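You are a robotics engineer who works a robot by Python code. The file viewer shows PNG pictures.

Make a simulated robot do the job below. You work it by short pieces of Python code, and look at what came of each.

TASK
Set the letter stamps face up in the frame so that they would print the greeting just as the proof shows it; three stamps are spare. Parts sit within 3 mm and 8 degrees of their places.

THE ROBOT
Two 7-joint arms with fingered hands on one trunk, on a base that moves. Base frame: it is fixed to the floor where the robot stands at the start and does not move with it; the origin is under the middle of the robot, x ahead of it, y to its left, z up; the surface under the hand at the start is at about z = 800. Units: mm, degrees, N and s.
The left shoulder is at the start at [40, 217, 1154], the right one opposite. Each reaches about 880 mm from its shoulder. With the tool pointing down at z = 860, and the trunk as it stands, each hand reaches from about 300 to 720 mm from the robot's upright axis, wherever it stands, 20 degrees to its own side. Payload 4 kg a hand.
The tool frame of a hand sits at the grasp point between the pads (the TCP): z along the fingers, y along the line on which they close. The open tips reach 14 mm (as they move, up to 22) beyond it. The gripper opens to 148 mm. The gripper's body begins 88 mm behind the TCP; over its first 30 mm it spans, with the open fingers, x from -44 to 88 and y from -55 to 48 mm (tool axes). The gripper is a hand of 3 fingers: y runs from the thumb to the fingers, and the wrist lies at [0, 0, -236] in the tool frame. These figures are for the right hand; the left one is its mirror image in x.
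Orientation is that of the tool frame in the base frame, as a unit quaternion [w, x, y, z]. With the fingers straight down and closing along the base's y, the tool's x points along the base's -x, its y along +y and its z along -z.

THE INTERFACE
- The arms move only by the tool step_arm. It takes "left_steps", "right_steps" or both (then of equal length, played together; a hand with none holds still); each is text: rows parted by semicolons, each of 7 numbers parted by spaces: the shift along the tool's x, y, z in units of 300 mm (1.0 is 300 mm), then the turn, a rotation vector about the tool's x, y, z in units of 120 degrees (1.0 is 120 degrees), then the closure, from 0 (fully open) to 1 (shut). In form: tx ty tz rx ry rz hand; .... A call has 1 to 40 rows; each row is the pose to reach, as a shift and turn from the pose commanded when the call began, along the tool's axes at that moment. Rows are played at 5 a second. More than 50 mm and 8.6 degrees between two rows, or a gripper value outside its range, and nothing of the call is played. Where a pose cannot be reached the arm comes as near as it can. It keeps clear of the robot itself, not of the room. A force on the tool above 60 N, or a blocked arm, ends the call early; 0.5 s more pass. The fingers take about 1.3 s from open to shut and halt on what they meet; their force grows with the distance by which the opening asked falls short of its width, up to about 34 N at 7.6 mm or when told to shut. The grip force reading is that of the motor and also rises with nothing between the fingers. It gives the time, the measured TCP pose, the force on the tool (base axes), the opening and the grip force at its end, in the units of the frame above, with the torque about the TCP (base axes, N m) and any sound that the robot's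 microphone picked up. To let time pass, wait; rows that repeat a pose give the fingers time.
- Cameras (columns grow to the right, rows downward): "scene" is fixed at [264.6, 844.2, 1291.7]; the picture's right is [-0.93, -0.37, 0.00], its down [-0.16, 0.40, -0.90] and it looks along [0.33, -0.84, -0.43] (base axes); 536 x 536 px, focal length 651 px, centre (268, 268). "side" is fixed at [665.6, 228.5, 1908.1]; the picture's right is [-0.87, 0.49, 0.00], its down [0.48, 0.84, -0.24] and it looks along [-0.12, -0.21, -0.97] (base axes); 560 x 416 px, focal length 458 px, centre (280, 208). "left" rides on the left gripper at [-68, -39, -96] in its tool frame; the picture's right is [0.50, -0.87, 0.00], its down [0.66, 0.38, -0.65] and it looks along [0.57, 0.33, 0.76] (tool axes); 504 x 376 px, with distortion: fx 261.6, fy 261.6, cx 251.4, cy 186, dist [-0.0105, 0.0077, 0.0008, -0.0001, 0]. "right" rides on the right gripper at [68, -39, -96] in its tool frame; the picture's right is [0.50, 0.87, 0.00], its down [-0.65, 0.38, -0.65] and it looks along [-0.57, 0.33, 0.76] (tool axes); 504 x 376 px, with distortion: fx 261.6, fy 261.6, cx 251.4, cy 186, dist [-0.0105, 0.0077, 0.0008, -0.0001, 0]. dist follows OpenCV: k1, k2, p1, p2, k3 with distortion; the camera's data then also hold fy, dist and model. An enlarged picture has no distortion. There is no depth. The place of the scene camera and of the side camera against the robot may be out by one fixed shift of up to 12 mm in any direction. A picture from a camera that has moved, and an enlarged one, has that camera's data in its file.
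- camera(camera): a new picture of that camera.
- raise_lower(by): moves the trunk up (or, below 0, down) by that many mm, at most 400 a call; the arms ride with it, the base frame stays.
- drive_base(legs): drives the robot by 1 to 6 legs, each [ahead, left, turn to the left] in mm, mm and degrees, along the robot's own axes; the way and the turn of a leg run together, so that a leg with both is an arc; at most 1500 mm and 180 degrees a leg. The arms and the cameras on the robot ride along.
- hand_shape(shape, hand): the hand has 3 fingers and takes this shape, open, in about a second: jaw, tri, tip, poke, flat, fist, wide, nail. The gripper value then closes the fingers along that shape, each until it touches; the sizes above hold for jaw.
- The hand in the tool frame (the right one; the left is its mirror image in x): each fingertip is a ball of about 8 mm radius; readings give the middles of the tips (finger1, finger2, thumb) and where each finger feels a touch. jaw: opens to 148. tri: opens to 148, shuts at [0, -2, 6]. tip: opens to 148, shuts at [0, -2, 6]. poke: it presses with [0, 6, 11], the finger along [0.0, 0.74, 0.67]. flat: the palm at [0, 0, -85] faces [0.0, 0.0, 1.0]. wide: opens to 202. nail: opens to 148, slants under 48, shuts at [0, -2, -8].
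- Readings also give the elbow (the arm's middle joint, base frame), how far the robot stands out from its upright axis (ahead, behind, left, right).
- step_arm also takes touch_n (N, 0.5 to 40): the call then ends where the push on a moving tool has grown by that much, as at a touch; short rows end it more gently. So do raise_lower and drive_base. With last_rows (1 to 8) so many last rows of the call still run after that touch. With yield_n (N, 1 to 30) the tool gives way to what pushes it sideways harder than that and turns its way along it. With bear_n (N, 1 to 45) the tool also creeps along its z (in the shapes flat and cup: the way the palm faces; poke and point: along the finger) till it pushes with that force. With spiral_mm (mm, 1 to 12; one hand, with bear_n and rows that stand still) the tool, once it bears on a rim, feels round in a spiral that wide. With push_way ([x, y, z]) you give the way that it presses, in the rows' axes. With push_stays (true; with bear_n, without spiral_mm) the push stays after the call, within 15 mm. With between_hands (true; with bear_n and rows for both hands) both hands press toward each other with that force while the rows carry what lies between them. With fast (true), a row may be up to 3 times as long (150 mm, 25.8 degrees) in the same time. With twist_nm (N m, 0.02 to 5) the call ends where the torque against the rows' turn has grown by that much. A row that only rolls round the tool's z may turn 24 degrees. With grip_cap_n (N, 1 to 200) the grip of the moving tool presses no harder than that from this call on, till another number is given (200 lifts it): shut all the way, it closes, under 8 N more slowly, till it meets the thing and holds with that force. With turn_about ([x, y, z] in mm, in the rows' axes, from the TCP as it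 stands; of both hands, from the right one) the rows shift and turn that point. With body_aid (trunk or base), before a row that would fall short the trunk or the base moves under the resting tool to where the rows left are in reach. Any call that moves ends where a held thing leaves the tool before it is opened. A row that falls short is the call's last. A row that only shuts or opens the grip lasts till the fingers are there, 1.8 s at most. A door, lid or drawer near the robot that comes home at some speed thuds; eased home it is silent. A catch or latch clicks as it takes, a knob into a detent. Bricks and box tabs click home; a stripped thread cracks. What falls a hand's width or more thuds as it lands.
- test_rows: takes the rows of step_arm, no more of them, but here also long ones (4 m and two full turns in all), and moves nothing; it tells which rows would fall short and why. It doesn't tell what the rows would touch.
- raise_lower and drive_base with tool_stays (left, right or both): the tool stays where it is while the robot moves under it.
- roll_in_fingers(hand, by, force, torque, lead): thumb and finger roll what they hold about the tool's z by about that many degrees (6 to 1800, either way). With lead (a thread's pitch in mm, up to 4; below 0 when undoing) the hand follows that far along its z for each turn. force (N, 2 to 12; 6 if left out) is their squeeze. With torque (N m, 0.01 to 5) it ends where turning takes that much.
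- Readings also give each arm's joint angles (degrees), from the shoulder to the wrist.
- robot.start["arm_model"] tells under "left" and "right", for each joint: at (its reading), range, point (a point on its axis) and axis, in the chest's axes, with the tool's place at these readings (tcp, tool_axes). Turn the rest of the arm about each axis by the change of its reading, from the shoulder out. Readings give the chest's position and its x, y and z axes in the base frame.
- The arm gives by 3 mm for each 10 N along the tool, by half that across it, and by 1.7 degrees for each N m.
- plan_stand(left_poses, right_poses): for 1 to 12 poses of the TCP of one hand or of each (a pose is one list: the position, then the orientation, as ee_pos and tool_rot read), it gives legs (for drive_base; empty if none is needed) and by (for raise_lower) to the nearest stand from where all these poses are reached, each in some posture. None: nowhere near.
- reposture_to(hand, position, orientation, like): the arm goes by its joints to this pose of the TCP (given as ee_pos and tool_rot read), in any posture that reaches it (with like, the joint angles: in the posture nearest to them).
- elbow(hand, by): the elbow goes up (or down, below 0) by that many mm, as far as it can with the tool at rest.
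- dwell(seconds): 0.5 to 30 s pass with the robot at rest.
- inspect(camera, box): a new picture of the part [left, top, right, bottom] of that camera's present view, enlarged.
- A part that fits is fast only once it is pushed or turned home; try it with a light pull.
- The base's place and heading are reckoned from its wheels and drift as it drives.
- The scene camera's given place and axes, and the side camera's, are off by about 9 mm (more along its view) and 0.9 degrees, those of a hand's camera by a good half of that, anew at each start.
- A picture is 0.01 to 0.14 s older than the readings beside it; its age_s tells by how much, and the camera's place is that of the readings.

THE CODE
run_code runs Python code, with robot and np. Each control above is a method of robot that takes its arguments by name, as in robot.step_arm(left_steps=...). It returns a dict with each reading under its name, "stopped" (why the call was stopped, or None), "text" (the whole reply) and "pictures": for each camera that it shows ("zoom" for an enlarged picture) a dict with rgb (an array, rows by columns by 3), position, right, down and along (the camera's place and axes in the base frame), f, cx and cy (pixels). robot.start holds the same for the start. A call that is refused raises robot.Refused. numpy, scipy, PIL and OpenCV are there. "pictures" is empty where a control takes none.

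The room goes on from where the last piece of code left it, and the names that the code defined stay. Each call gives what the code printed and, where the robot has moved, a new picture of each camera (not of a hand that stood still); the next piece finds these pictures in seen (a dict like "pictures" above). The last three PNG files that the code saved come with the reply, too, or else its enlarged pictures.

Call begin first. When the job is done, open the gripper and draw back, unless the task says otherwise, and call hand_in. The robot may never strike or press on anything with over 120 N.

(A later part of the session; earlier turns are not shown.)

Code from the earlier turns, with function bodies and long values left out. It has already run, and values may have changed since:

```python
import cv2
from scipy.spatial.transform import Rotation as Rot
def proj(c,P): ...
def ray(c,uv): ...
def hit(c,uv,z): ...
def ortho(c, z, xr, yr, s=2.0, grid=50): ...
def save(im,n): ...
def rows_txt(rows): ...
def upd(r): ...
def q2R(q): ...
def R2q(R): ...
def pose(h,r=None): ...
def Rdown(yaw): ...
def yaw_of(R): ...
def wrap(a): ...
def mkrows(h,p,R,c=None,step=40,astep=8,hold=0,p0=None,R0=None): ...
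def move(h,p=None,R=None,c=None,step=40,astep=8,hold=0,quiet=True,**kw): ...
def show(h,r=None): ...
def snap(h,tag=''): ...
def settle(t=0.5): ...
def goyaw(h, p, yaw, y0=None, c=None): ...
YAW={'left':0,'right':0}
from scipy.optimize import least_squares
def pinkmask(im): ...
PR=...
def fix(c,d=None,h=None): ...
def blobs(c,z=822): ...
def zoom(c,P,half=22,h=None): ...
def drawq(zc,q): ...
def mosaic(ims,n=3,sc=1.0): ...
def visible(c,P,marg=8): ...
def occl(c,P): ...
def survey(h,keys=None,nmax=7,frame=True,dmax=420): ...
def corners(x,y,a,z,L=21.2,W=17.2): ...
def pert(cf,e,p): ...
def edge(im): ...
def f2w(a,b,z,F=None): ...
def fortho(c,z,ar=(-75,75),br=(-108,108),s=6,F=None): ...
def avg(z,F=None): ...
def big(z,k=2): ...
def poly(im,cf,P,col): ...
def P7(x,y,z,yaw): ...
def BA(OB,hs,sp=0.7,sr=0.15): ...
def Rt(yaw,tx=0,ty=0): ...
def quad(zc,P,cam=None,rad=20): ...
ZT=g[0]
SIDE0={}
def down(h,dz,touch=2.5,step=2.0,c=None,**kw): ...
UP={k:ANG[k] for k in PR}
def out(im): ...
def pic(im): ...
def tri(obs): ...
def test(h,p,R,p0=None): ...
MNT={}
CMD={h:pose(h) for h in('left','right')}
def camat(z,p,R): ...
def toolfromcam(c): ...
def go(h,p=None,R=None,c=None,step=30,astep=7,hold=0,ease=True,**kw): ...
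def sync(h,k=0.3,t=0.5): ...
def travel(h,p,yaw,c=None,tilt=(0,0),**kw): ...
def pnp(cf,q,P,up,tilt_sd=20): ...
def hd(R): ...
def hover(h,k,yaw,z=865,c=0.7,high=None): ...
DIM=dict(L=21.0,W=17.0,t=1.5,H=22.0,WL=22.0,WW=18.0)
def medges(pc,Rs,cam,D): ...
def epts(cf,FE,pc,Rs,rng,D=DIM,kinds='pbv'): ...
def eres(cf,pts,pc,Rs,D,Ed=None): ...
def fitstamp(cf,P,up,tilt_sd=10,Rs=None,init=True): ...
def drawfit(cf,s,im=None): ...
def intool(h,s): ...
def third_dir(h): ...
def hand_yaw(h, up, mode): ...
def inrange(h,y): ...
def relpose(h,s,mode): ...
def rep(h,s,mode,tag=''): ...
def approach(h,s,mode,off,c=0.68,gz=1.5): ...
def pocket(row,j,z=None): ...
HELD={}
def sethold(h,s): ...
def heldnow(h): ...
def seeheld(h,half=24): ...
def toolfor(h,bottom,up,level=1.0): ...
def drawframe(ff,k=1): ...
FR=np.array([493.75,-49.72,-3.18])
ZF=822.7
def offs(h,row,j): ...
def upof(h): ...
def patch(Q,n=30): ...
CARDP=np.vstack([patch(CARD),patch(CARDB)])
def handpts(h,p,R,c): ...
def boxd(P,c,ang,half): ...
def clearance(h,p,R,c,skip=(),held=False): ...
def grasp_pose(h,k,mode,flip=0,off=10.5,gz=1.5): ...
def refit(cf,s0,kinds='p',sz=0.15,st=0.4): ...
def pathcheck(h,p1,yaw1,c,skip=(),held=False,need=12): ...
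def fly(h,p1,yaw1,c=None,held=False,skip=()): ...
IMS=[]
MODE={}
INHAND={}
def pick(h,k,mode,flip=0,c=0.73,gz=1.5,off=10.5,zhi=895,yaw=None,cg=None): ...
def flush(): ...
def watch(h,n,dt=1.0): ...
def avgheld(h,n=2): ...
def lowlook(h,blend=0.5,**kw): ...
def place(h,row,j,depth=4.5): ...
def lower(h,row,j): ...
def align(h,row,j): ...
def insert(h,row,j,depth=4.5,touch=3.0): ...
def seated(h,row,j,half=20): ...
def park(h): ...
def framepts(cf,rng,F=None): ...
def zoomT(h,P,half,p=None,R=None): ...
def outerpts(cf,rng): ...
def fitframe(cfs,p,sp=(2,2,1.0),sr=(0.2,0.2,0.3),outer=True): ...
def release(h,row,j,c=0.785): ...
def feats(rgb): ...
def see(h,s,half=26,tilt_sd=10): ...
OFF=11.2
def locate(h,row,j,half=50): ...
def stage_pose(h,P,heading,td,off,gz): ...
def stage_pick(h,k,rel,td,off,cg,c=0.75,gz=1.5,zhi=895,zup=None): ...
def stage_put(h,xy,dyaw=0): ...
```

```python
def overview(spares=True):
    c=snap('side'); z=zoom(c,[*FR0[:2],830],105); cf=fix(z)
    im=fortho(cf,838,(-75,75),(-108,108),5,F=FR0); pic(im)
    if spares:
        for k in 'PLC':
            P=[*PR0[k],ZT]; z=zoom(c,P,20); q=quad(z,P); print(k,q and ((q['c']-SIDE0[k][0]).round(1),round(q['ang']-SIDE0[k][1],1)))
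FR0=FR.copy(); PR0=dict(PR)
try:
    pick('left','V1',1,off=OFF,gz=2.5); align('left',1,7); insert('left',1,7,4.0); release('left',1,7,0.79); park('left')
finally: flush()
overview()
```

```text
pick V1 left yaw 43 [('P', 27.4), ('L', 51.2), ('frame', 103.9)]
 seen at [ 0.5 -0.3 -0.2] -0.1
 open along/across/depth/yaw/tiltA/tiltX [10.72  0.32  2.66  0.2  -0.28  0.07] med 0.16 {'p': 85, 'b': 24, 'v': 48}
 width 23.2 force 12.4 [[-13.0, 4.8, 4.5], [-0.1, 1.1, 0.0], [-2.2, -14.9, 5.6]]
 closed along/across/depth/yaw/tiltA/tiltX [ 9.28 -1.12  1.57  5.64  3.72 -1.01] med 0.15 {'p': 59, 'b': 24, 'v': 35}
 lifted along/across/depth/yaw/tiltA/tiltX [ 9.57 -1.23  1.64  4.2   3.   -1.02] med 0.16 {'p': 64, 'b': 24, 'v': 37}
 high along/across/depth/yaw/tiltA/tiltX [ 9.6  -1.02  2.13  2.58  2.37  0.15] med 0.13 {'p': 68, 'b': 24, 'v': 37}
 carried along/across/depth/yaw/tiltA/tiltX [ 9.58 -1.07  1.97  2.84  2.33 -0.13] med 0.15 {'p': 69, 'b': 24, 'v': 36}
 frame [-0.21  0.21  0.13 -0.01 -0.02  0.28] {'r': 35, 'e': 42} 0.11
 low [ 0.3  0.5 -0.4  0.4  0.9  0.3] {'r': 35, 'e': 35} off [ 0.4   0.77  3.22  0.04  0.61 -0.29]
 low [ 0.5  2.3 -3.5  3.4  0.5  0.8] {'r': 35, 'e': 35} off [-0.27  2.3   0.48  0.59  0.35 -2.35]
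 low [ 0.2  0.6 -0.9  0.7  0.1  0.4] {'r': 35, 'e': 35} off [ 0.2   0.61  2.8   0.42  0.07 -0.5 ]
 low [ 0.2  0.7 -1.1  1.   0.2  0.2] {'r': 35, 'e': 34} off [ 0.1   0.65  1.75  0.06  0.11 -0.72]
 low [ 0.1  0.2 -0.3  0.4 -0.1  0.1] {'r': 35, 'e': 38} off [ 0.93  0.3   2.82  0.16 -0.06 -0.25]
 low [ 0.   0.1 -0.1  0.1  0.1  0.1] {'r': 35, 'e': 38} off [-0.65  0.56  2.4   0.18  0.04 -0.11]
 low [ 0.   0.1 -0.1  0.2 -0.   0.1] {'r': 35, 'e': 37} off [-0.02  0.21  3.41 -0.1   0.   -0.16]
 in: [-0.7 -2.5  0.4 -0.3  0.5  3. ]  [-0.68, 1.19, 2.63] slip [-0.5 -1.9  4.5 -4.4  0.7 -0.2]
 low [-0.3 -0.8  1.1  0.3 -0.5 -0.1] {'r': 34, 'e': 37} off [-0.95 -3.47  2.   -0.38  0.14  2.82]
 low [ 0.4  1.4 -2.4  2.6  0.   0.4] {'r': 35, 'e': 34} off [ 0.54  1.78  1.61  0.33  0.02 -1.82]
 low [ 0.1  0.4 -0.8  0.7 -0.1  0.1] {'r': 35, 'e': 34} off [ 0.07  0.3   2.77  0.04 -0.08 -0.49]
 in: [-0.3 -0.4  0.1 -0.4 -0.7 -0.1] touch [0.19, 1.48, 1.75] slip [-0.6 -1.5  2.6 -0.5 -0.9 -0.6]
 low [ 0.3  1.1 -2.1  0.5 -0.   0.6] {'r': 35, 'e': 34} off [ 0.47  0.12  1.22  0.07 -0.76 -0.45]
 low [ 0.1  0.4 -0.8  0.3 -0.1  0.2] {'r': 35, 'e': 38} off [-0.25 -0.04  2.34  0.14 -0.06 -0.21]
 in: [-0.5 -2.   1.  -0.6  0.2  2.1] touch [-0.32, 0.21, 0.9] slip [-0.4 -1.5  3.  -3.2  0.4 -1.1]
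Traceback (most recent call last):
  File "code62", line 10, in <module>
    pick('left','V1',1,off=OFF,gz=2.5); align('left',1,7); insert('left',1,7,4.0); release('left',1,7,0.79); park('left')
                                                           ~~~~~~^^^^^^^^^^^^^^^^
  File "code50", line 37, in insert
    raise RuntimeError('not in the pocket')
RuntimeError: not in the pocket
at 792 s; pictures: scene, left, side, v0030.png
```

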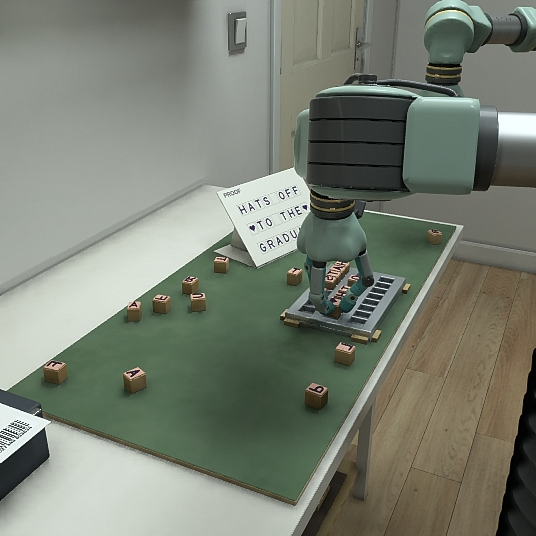

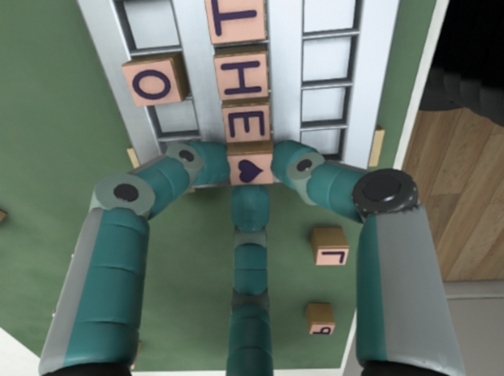

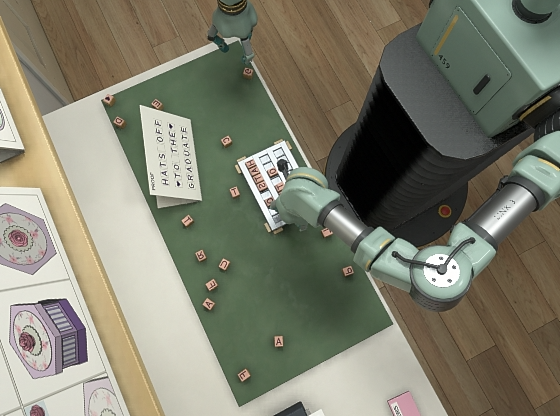

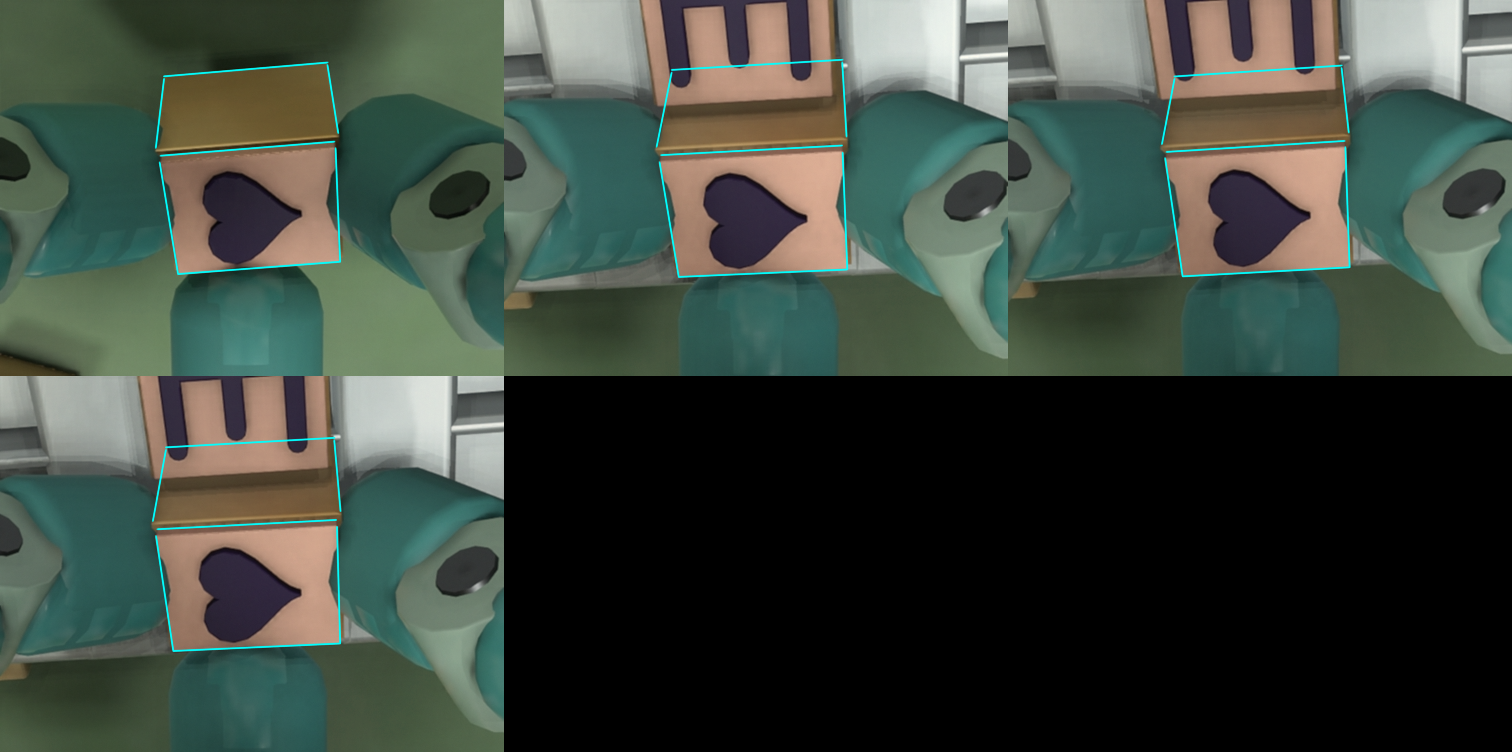

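```python
h='left'
go(h,CMD[h][0]+[0,0,32],step=5); settle()
def robust(f,nd):
    def g(x):
        r=f(x); return np.r_[np.sign(r[:nd])*np.sqrt(np.log1p(r[:nd]**2)+1e-12),r[nd:]]
    return g
_epts=epts
def epts(cf,FE,pc,Rs,rng,D=DIM,kinds='pbv'):
    pts=_epts(cf,FE,pc,Rs,rng,D,kinds); teal=FE[3]; H,W=teal.shape; out=[]
    for p in pts:
        if p[3]=='p':
            u=p[1]+p[2]*np.arange(1,6)[:,None]; t=teal[np.clip(u[:,1].astype(int),0,H-1),np.clip(u[:,0].astype(int),0,W-1)].max()
            if t>0 and abs(p[2][0])>0.7:      # a side edge next to a finger may be covered by it
                q=Rs.inv().apply(hit(cf,p[1],pc[2])-pc); v=Rs.inv().apply(np.r_[cf['down'][:2],0]); along=q[:2]@v[:2]/np.linalg.norm(v[:2])
                if -5.5<along<5: continue
        out.append(p)
    return out
def refit(cf,s0,kinds='p',sz=0.15,st=0.4):
    FE=feats(cf['rgb']); x=np.zeros(6); p0,R0=s0['p'],s0['R']
    for rng in(1.6,0.6,0.3):
        Rc=Rot.from_rotvec(np.radians(x[3:]))*R0; pts=epts(cf,FE,p0+x[:3],Rc,rng,DIM,kinds)
        if len(pts)<20: return None
        Ed=medges(p0+x[:3],Rc,cf,DIM)
        f=lambda x:np.r_[eres(cf,pts,p0+x[:3],Rot.from_rotvec(np.radians(x[3:]))*R0,DIM,Ed)/0.5,x[3:5]/st*3,x[2]/sz*3]
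        x=least_squares(f,x,x_scale='jac',max_nfev=10).x; x=least_squares(robust(f,len(pts)),x,x_scale='jac',max_nfev=20).x
    e=f(x)[:len(pts)]*.5
    return dict(p=p0+x[:3],R=Rot.from_rotvec(np.radians(x[3:]))*R0,med=float(np.median(abs(e))),n={k:int(sum((p[3]==k) and abs(v)<1.5 for p,v in zip(pts,e))) for k in'pbv'},pts=pts)
def insert(h,row,j,depth=4.5,touch=3.0):
    tries=0; n=0
    for it in range(12):
        settle(); s,im,d=lowlook(h,0.7,sz=0.4,st=2); ff=locate(h,row,j); o=offs(h,row,j); n+=1
        print(' low',d if d is None else d.round(1),s and s['n']['p'],ff['n'],'off',o.round(2))
        if d is None or abs(d[2])>1.5: IMS.append(im); raise RuntimeError('stamp not seen well')
        tol=0.4 if n<4 else 0.55
        if abs(o[:2]).max()>tol or abs(o[3])>1.3 or abs(o[4:]).max()>2:
            p,R=toolfor(h,pocket(row,j,ZF+3),FR[2]); go(h,p,R); continue
        p,R=CMD[h]; dp=Rot.from_euler('z',FR[2],degrees=True).apply([-0.6*o[0],-0.6*o[1],-depth-o[2]])
        r=go(h,p+dp,R,step=1.5,touch_n=touch); st=r['stopped']; r=settle(); ff=locate(h,row,j)
        s,im,d=lowlook(h,0.7,sz=1,st=4); o=offs(h,row,j)
        print(' in:',o.round(1),'touch' if st else '',r[h+'_mean force'],'slip',d if d is None else d.round(1))
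        IMS.append(im)
        if d is not None and o[2]<-1.8 and abs(o[4:]).max()<5: return
        tries+=1; n=0
        if tries>=2 or d is None: break
        go(h,CMD[h][0]+[0,0,32],step=4); settle(); s,im=avgheld(h); rep(h,s,MODE[h],' again'); lower(h,row,j)
    raise RuntimeError('not in the pocket')
s0=heldnow(h); z=zoomT(h,s0['p']-[0,0,6],24); s=fitstamp(z,s0['p'],hd(s0['R'])); rep(h,s,1); sethold(h,s); IMS.append(drawfit(z,s))
s,im=avgheld(h); rep(h,s,1); IMS.append(im)
s,im,d=lowlook(h,0,sz=0.4,st=2); print(d,s['n'],s['med']); s,im,d=lowlook(h,0,sz=3,st=5); print(d,s['n'],s['med'])
for pt in s['pts']: cv2.circle(im,tuple(int(v) for v in pt[1]),1,(255,0,0),-1)
IMS.append(im); flush()
```

```text
along/across/depth/yaw/tiltA/tiltX [ 9.25 -0.95  1.93  3.76  3.47  0.02] med 0.19 {'p': 68, 'b': 24, 'v': 37}
 along/across/depth/yaw/tiltA/tiltX [ 9.25 -0.95  1.91  3.83  3.44  0.03] med 0.17 {'p': 68, 'b': 24, 'v': 38}
[ 0.02  0.05 -0.1   0.15  0.29  0.13] {'p': 68, 'b': 0, 'v': 0} 0.12122672241619863
[ 0.04  0.16 -0.28  0.33  0.24  0.09] {'p': 68, 'b': 0, 'v': 0} 0.1022688826721606
at 795 s; pictures: scene, left, side, v0031.png
```

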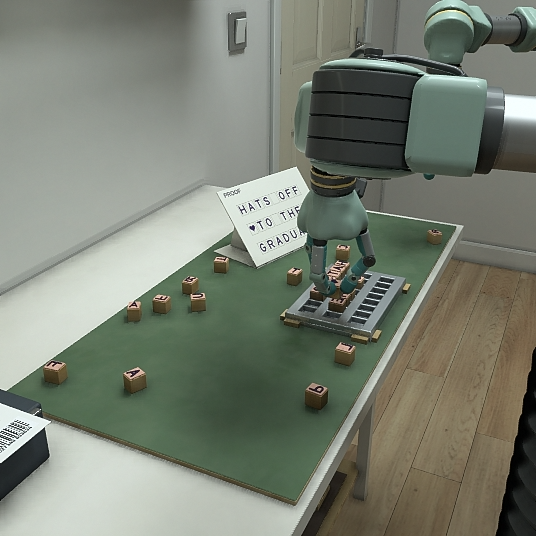

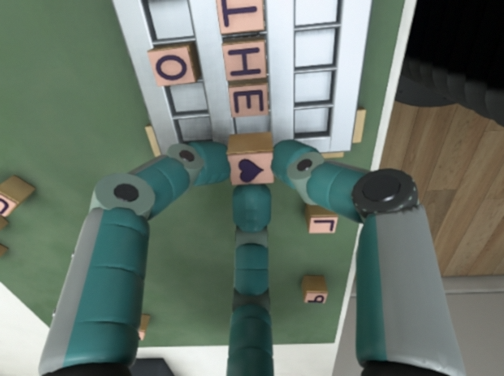

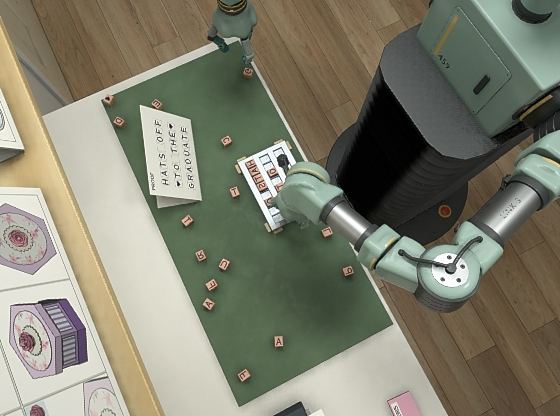

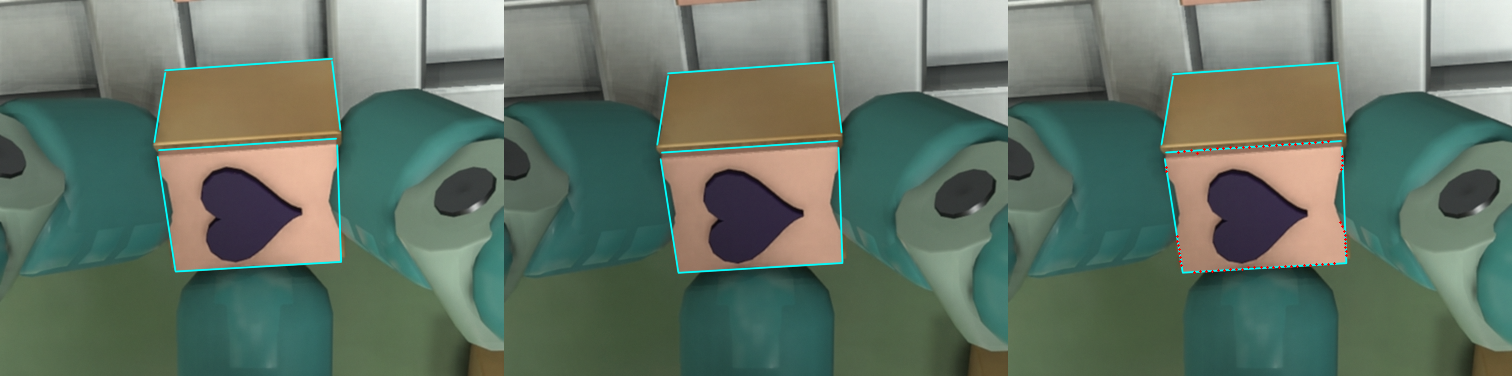

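```python
def seeheld(h,half=24):
    s0=heldnow(h); z=zoomT(h,s0['p']-[0,0,6],half); s=fitstamp(z,s0['p'],hd(s0['R']),10,Rs=s0['R'],init=False)
    if s is None or s['med']>0.5 or s['n']['p']<45: s=fitstamp(z,s0['p'],hd(s0['R']),10)
    if s is None: raise RuntimeError('held stamp not seen')
    sethold(h,s); return s,drawfit(z,s)
try:
    lower('left',1,7); insert('left',1,7,4.0); release('left',1,7,0.79); park('left')
finally: flush()
overview()
```

```text
frame [ 0.17  0.44  0.22  0.    0.02 -0.07] {'r': 35, 'e': 40} 0.12
 low [ 0.1  0.1 -0.1 -0.1  0.5 -0.1] 63 {'r': 35, 'e': 33} off [-0.15  0.31  2.69 -0.22  0.38  0.07]
 in: [-0.2 -0.5 -3.8 -0.2  0.6 -0.4]  [0.17, -0.37, 0.16] slip [ 0.1  0.1 -0.2  0.7  0.3  0. ]
 open [0.0, 0.06, -0.25] None
 seated V1 [-0.  -0.4 15.6  0.7 -0.   0.3  0.1]
P (array([ 0., -0.]), 0.1)
L (array([0., 0.]), 0.0)
C (array([0., 0.]), -0.0)
at 815 s; pictures: scene, left, side, v0032.png, v0033.png
```

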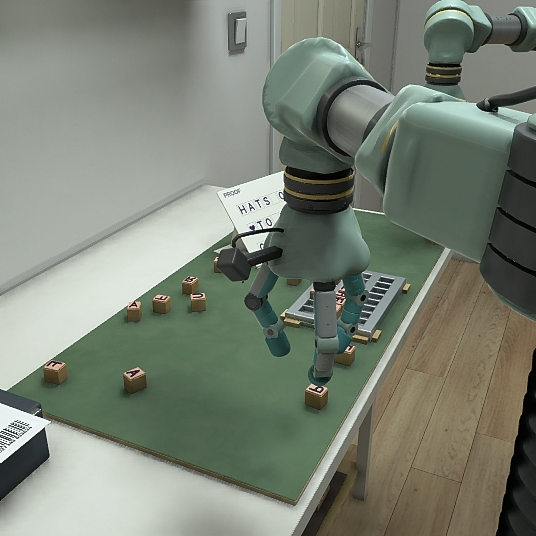

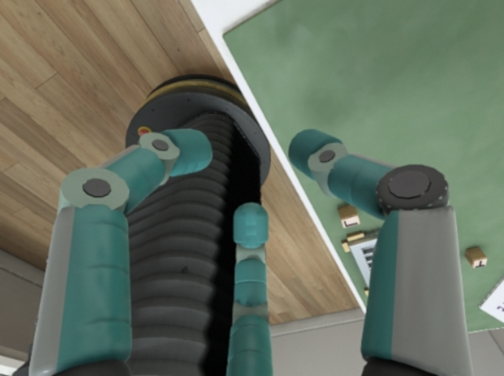

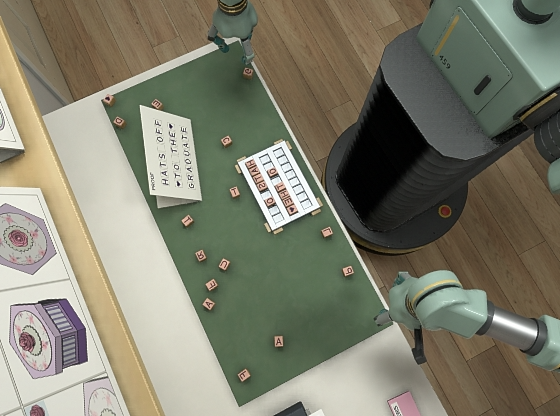

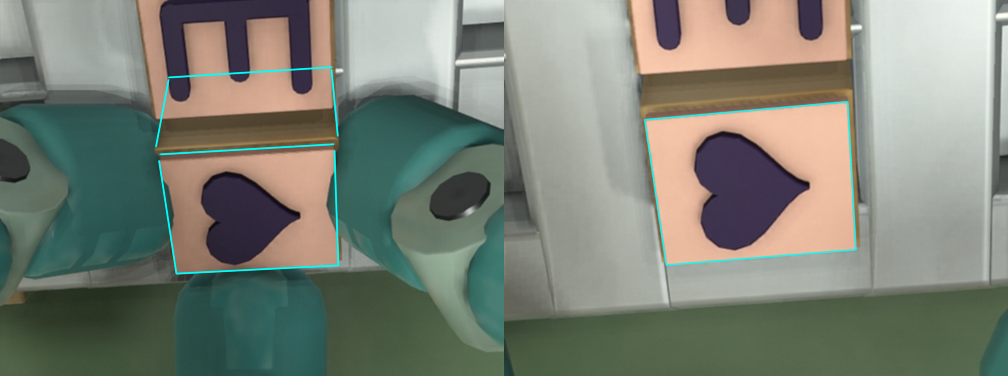

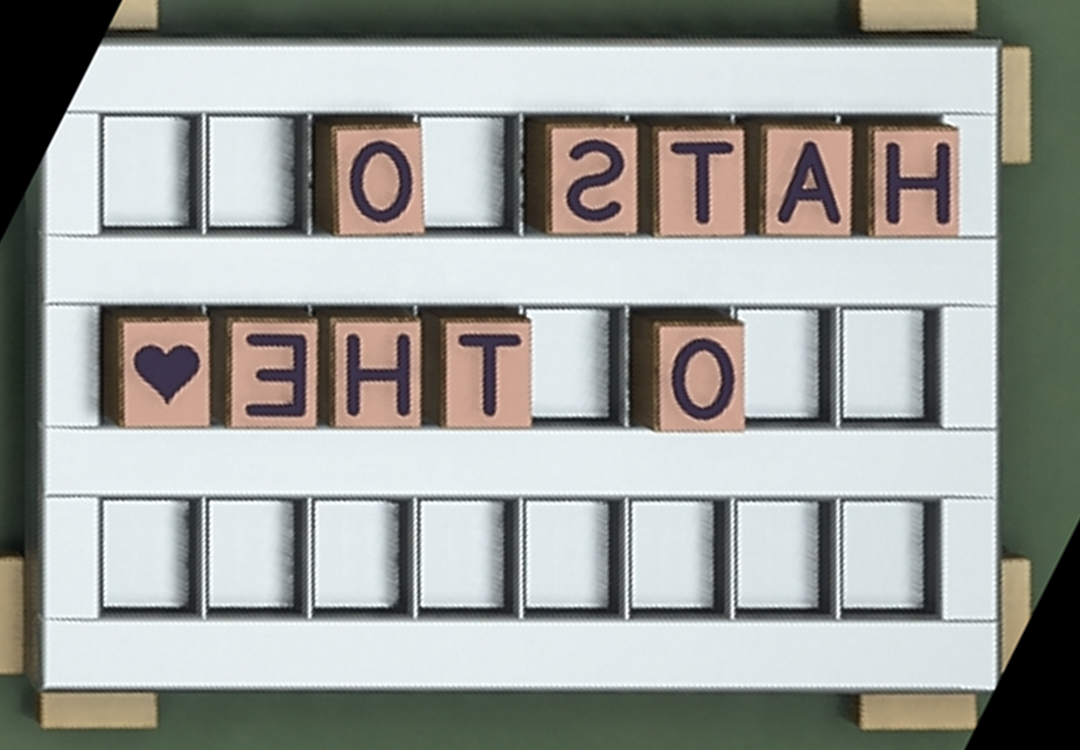

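```python
cs=fix(snap('side')); csc=snap('scene')
print('table back',hit(cs,(45,117),802),hit(cs,(150,385),802))
for z in(1100,1200,1300,1400,1500,1600): print(z,hit(cs,(10,47),z).round(0),hit(cs,(158,410),z).round(0))
c=fix(csc,np.zeros(6))
for u in(0,60,120,180):
    d=ray(c,(u,0)); print('scene top ray',u,[(c['position']+d*(x-c['position'][0])/d[0]).round(0).tolist() for x in(750,850,950)])
print('box',hit(cs,(275,411),870),hit(cs,(301,402),870),hit(cs,(275,411),840),hit(cs,(301,402),840))
print('box scene',hit(c,(50,457),802),hit(c,(0,500),802))
travel('right',[450,-350,1020],-30); go('right',[520,-350,1080],Rt(-30,0,-45),c=0.2); sync('right'); cr=snap('right')
```

```text
table back [ 924.75 -515.86  802.  ] [978.83 210.26 802.  ]
1100 [ 856. -487. 1100.] [ 901.  257. 1100.]
1200 [ 833. -398. 1200.] [ 872.  254. 1200.]
1300 [ 810. -309. 1300.] [ 843.  251. 1300.]
1400 [ 787. -220. 1400.] [ 815.  248. 1400.]
1500 [ 763. -131. 1500.] [ 786.  245. 1500.]
1600 [ 740.  -42. 1600.] [ 757.  242. 1600.]
scene top ray 0 [[750.0, 315.0, 1252.0], [850.0, 206.0, 1244.0], [950.0, 97.0, 1236.0]]
scene top ray 60 [[750.0, 226.0, 1247.0], [850.0, 98.0, 1238.0], [950.0, -29.0, 1229.0]]
scene top ray 120 [[750.0, 112.0, 1241.0], [850.0, -39.0, 1230.0], [950.0, -190.0, 1220.0]]
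scene top ray 180 [[750.0, -40.0, 1233.0], [850.0, -222.0, 1220.0], [950.0, -404.0, 1208.0]]
box [756.06 389.42 870.  ] [699.8  401.76 870.  ] [758.59 393.95 840.  ] [700.71 406.64 840.  ]
box scene [684.37 425.03 802.  ] [690.73 493.7  802.  ]
at 822 s; pictures: scene, right, side
```

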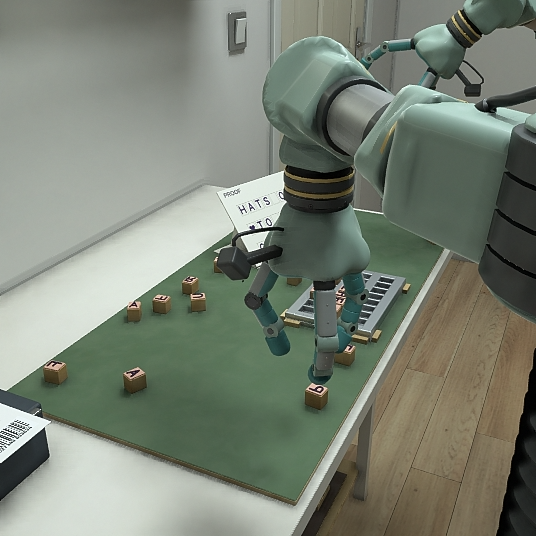

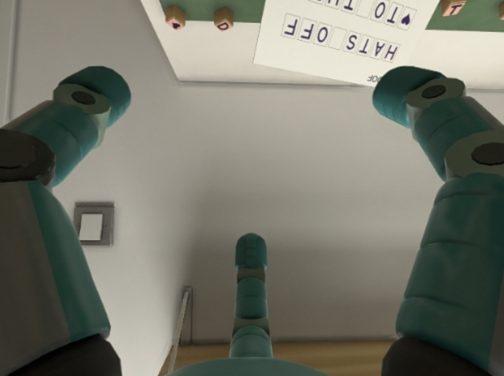

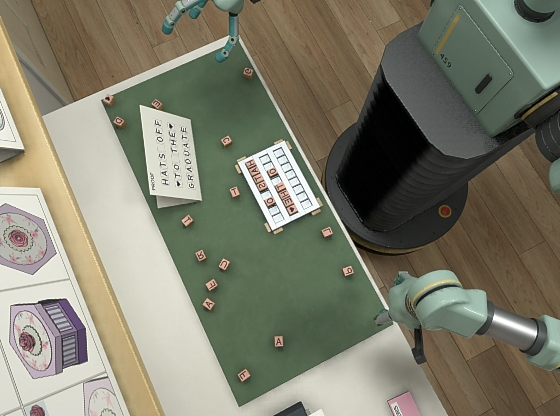

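```python
c=fix(cr)
for uv in((250,343),(360,342),(187,288),(170,360)):
    d=ray(c,uv); print(uv,[(c['position']+d*(x-c['position'][0])/d[0]).round(0).tolist() for x in(800,870,935)])
go('right',[450,-350,1020],Rdown(-30),c=0.7); sync('right'); park('right')
def test(h,p,R):
    p0,R0=CMD[h]; d=R0.inv().apply(np.array(p,float)-p0); rv=np.degrees((R0.inv()*R).as_rotvec())
    return robot.test_rows(**{h+'_steps':rows_txt([list(d/300)+list(rv/120)+[0.8]])})['text'].split('\n')[0][:230]
for d in(110,135):
    for h,k,m in(('left','F1',1),('left','F2',1),('left','A3',1),('left','R',0),('right','U',1),('right','T1',0),('right','V2',1),('right','D',1),('right','G',0)):
        p,R,y=grasp_pose(h,k,m,0,OFF); print(d,k,h,round(y),p.round(0),test(h,p-[d,0,0],R))
```

```text
(250, 343) [[800.0, -355.0, 1299.0], [870.0, -356.0, 1334.0], [935.0, -356.0, 1366.0]]
(360, 342) [[800.0, -191.0, 1297.0], [870.0, -164.0, 1331.0], [935.0, -138.0, 1363.0]]
(187, 288) [[800.0, -451.0, 1219.0], [870.0, -468.0, 1240.0], [935.0, -484.0, 1260.0]]
(170, 360) [[800.0, -474.0, 1323.0], [870.0, -495.0, 1362.0], [935.0, -515.0, 1399.0]]
110 F1 left -56 [781. 308. 831.] every row is in reach
110 F2 left 124 [752.  74. 831.] every row is in reach
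110 A3 left 236 [788. 126. 831.] left hand would fall short: row 1 (row 1: the arm is stretched; short by 4.0 mm and 1.0 degrees; the last pose is in reach with the trunk moved by -50.0 mm; with body_aid the robot looks for a place from which the rows are in reac
110 R left 207 [752.  12. 831.] every row is in reach
110 U right 92 [697.  68. 831.] every row is in reach
110 T1 right 72 [728. -68. 831.] every row is in reach
110 V2 right 92 [ 751. -455.  831.] right hand would fall short: row 1 (row 1: the arm is stretched; short by 8.0 mm and 1.0 degrees; the last pose is in reach with the trunk moved by -100.0 mm; with body_aid the robot looks for a place from which the rows are in re
110 D right 1 [ 771. -388.  831.] right hand would fall short: row 1 (row 1: the arm is stretched; short by 4.0 mm and 1.0 degrees; the last pose is in reach with the trunk moved by -50.0 mm; with body_aid the robot looks for a place from which the rows are in rea
110 G right 13 [ 417. -347.  831.] every row is in reach
135 F1 left -56 [781. 308. 831.] every row is in reach
135 F2 left 124 [752.  74. 831.] every row is in reach
135 A3 left 236 [788. 126. 831.] every row is in reach
135 R left 207 [752.  12. 831.] every row is in reach
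135 U right 92 [697.  68. 831.] every row is in reach
135 T1 right 72 [728. -68. 831.] every row is in reach
135 V2 right 92 [ 751. -455.  831.] every row is in reach
135 D right 1 [ 771. -388.  831.] every row is in reach
135 G right 13 [ 417. -347.  831.] every row is in reach
at 828 s; pictures: scene, right, side
```

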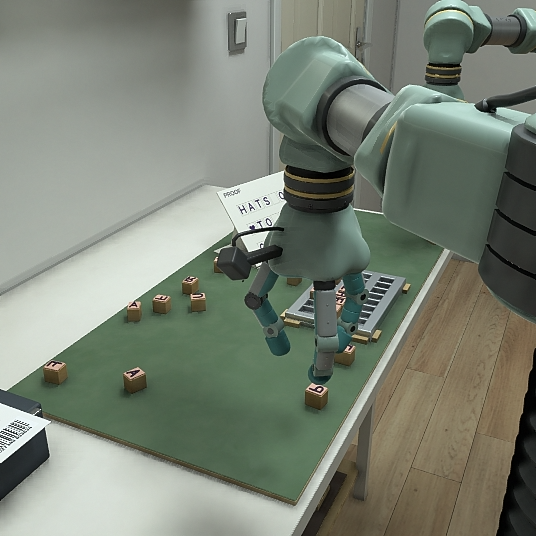

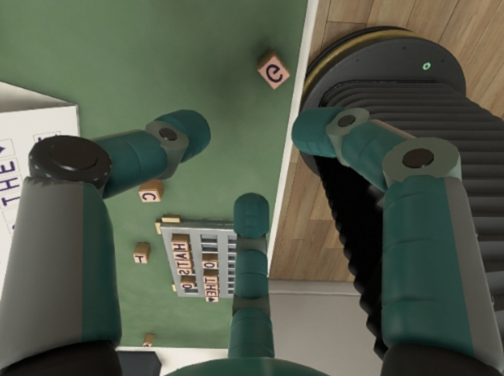

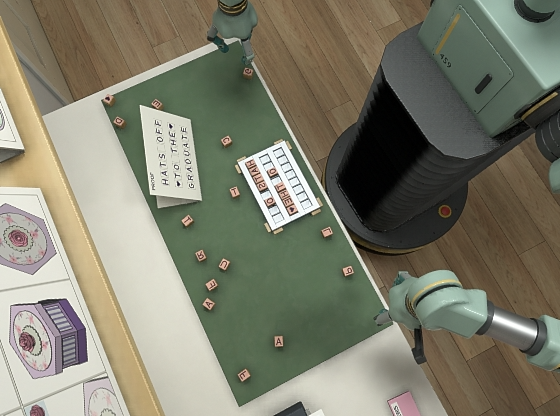

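```python
c=fix(csc,np.zeros(6))
for n,uv in dict(foot=(360,499),dark1=(347,474),dark2=(315,535),wood1=(352,461),wood2=(325,536)).items(): print(n,[hit(c,uv,z).round(0).tolist() for z in(0,60,150)])
travel('left',[330,420,960],160,c=0.2); go('left',[300,420,930],Rt(160,20,0)); sync('left'); 
cl=snap('left'); z=zoom(cl,[450,0,0],500); pic(big(z)['rgb'] if z else cl['rgb'])
```

```text
foot [[511.0, -432.0, 0.0], [499.0, -373.0, 60.0], [482.0, -284.0, 150.0]]
dark1 [[567.0, -508.0, 0.0], [553.0, -446.0, 60.0], [532.0, -351.0, 150.0]]
dark2 [[584.0, -276.0, 0.0], [570.0, -224.0, 60.0], [547.0, -146.0, 150.0]]
wood1 [[567.0, -563.0, 0.0], [553.0, -498.0, 60.0], [532.0, -400.0, 150.0]]
wood2 [[561.0, -283.0, 0.0], [547.0, -230.0, 60.0], [526.0, -152.0, 150.0]]
at 834 s; pictures: scene, left, side, v0034.png
```

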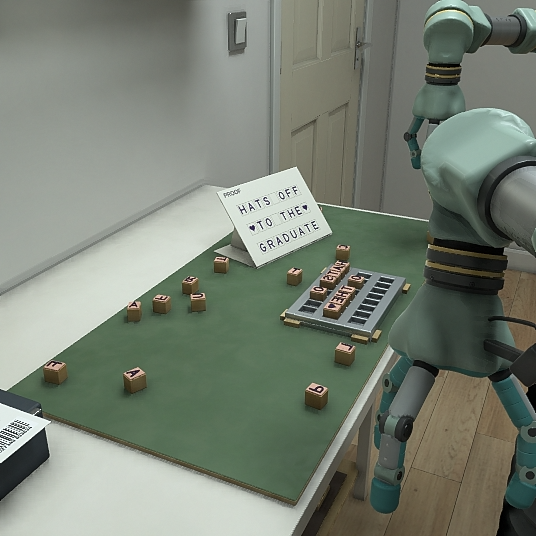

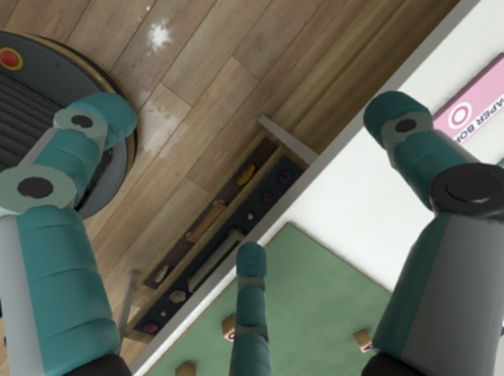

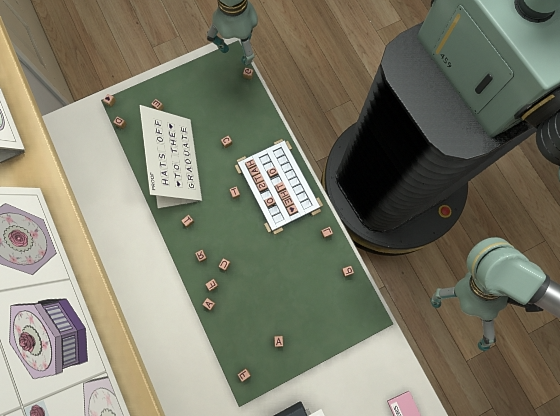

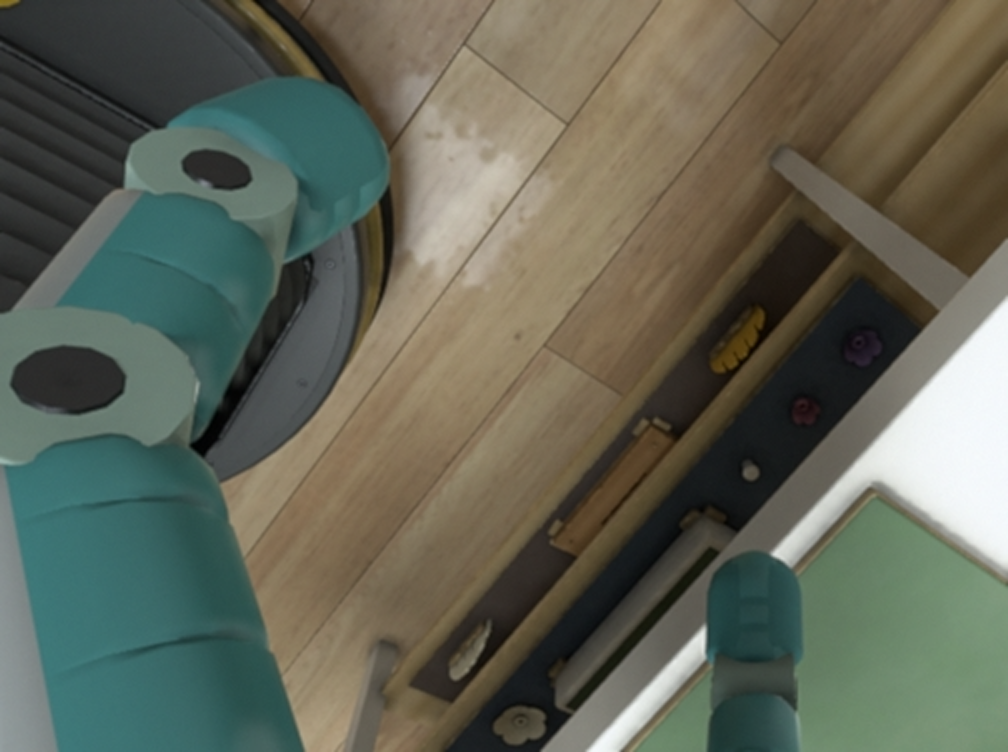

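```python
go('left',[340,400,980],Rdown(160),c=0.7); sync('left'); travel('left',[360,340,980],90)
travel('right',[360,-340,980],60)
r=upd(robot.drive_base(legs=[[140,0,0]])); print(r['stopped'],r['robot x, y, heading'],r['stands out'])
r=upd(robot.raise_lower(by=-40)); print(r['stopped'],r['chest position'])
for h in('left','right'):
    settle(); CMD[h]=pose(h); show(h)
DX=100
```

```text
None [142.9, -2.5, -0.2] [430.0, 276.0, 621.0, 622.0]
None [144.5, 0.9, 1129.2]
left p [500.2 339.3 940.4] yaw 90.3 z [-0.  0. -1.] F [0.0, 0.0, -0.2] w 44.0 gf 0.2 J [97.4, 71.8, -88.6, 128.5, -122.5, 117.3, 17.8]
right p [ 500.6 -340.   940.9] yaw 60.0 z [-0. -0. -1.] F [-0.6, -0.1, 0.6] w 45.4 gf 0.0 J [97.9, 72.2, -89.0, 128.3, -122.0, 116.9, 47.3]
at 846 s; pictures: scene, right, left, side
```

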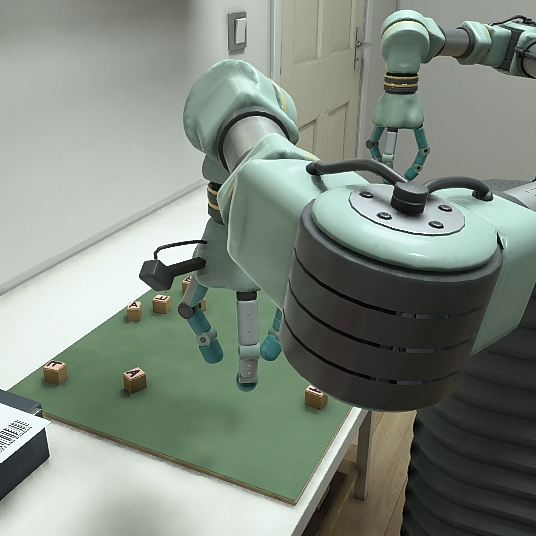

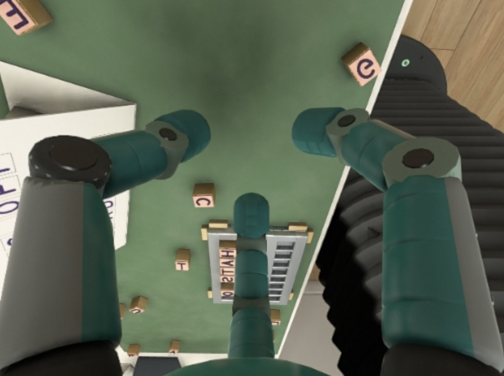

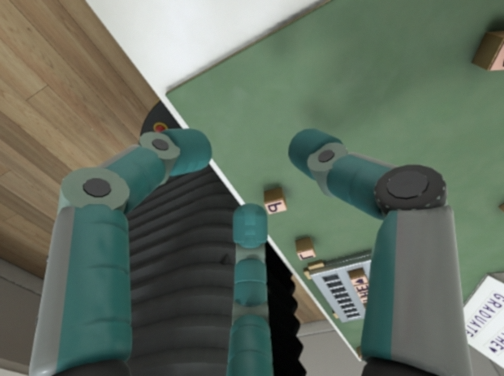

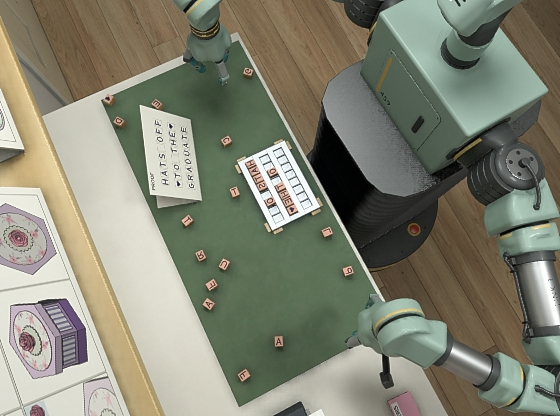

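```python
prs=[]
def known(h,keys):
    c=snap(h)
    for k in keys:
        P=np.array([*PR[k],ZT])
        if not visible(c,P) : continue
        z=zoom(c,P,24); q=quad(z,P)
        if q and q['q']>0.5 and abs(q['skew'])<1.5:
            pc,Rs,rms=pnp(fix(z),q,P,UP[k],0.05); prs.append((P[:2],pc[:2])); print(h,k,(pc-P).round(1),round(wrap(hd(Rs)-UP[k]),2))
known('right',['G','C','T2']); known('left',['P','L'])
travel('left',[600,230,930],170); known('left',['A1','U','F2','A3','R','F1'])
travel('right',[560,-430,930],0); known('right',['E2','D','C'])
A=np.array([a for a,b in prs]); B=np.array([b for a,b in prs]); ca,cb=A.mean(0),B.mean(0); a=A-ca; b=B-cb
th=np.arctan2((a[:,0]*b[:,1]-a[:,1]*b[:,0]).sum(),(a*b).sum()); M=np.array([[np.cos(th),-np.sin(th)],[np.sin(th),np.cos(th)]])
print(np.degrees(th),cb-ca,(a@M.T-b).round(1).tolist())
```

```text
right G [ 3.2 -0.6 -0.1] 0.16
right C [ 2.7  0.5 -1.4] 0.06
right T2 [ 2.8  1.1 -1.7] 0.01
left P [-0.3 -0.3 -0.8] 0.13
left A3 [ 1.4 -0.7 -0.1] 0.28
left R [0.5 0.8 1.3] 0.44
right D [ 2.4 -0.   0.9] -0.0
0.19995527891543477 [1.81 0.12] [[-0.5, -0.0], [-0.5, -0.6], [-1.0, -1.1], [1.0, -0.1], [-0.4, 1.4], [0.9, -0.3], [0.5, 0.6]]
at 853 s; pictures: scene, right, left, side, 1405_zoom.png, 1406_zoom.png, 1407_zoom.png
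```

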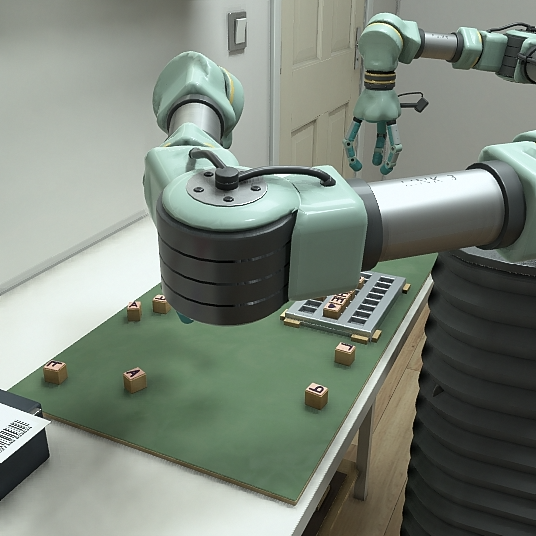

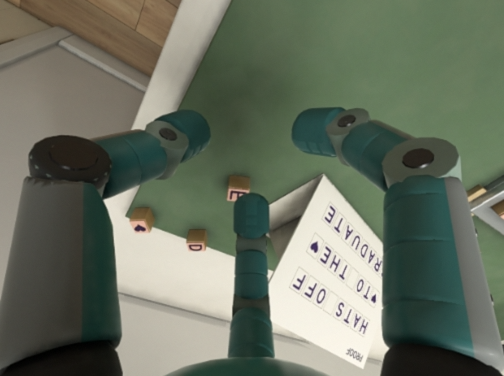

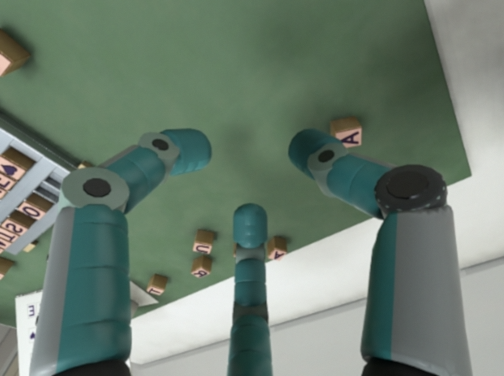

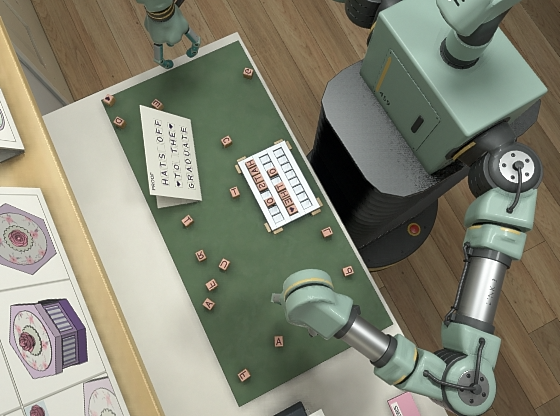

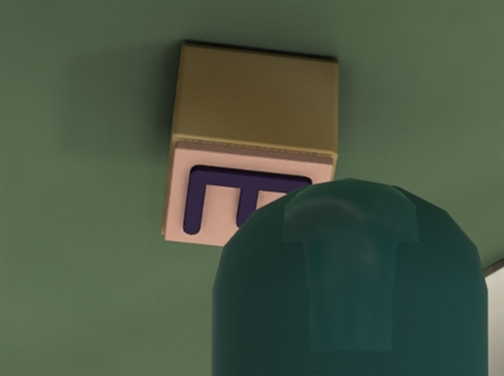

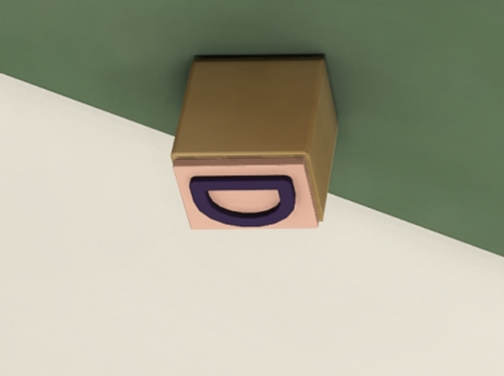

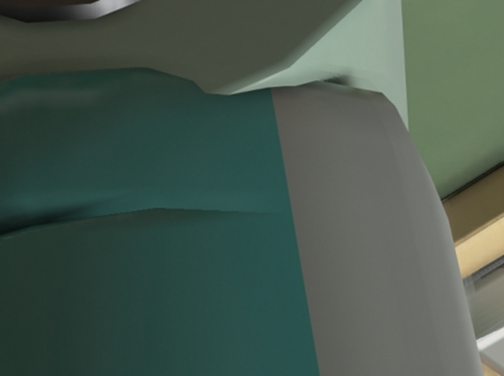

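```python
def shift_map(M,ca,cb,th):
    global FR,CARDP
    T=lambda P:(np.asarray(P)-ca)@M.T+cb
    for k in PR: PR[k]=tuple(T(PR[k])); UP[k]+=np.degrees(th)
    FR=np.r_[T(FR[:2]),FR[2]+np.degrees(th)]; CARDP[:,:2]=T(CARDP[:,:2])
shift_map(M,ca,cb,th); print(FR)
def park(h):
    fly(h,[520,-380,930] if h=='right' else [540,330,930],60 if h=='right' else 90,c=0.7)
try:
    park('right')
    pick('left','F1',1,off=OFF,gz=2.0); show('left'); align('left',0,6); show('left'); insert('left',0,6,3.5); release('left',0,6,0.79)
finally: flush()
```

```text
[495.38 -50.02  -2.98]
pick F1 left yaw -56 [('A1', 47.6), ('A3', 118.3), ('F2', 148.5)]
 seen at [ 0.9 -1.7  0.3] -0.2
 open along/across/depth/yaw/tiltA/tiltX [11.13  0.36  1.42  0.42 -0.02 -0.01] med 0.35 {'p': 72, 'b': 24, 'v': 48}
 width 22.6 force 11.5 [[-13.2, 5.8, 6.0], [-0.4, -0.4, 0.3], [-2.1, -14.0, 5.0]]
 closed along/across/depth/yaw/tiltA/tiltX [ 9.72 -0.57  0.93  3.05  2.8  -0.58] med 0.35 {'p': 61, 'b': 24, 'v': 37}
 lifted along/across/depth/yaw/tiltA/tiltX [10.37 -0.22  0.77 -0.36  2.25  0.92] med 0.14 {'p': 68, 'b': 24, 'v': 34}
 high along/across/depth/yaw/tiltA/tiltX [10.41 -0.54  0.82  0.5   2.62  0.04] med 0.14 {'p': 56, 'b': 24, 'v': 36}
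left p [783.  308.  894.8] yaw -56.5 z [-0.  0. -1.] F [-0.5, 0.6, -0.3] w 22.4 gf 12.1 J [97.4, 30.2, -110.0, 52.6, -104.7, 97.3, -155.9]
 carried along/across/depth/yaw/tiltA/tiltX [10.44 -0.45  0.91  0.54  3.33 -0.05] med 0.12 {'p': 70, 'b': 24, 'v': 37}
 frame [-0.44  1.17  0.16  0.04 -0.01  0.41] {'r': 22, 'e': 52} 0.09
left p [537.4  11.2 847.7] yaw -64.0 z [-0.   -0.06 -1.  ] F [-0.3, 0.9, -1.0] w 22.7 gf 12.0 J [90.4, 17.9, -101.0, 114.5, -122.0, 91.5, -84.2]
 low [ 0.5  0.1 -0.1  0.4  1.  -0.8] 70 {'r': 28, 'e': 48} off [-0.22 -0.16  3.19 -0.51  0.67 -0.29]
 in: [-0.1  0.5 -3.7 -0.5  1.3 -0.4]  [-0.4, -0.24, 0.36] slip [ 0.1  0.1 -0.2  0.2  0.9 -0. ]
 open [1.83, 0.29, 1.21] [None, None, [4.1, -31.7, 2.3]]
 seated F1 [ 0.3 -0.1 15.2  0.5  0.3  0.2  0.1]
at 898 s; pictures: scene, right, left, side, v0035.png
```

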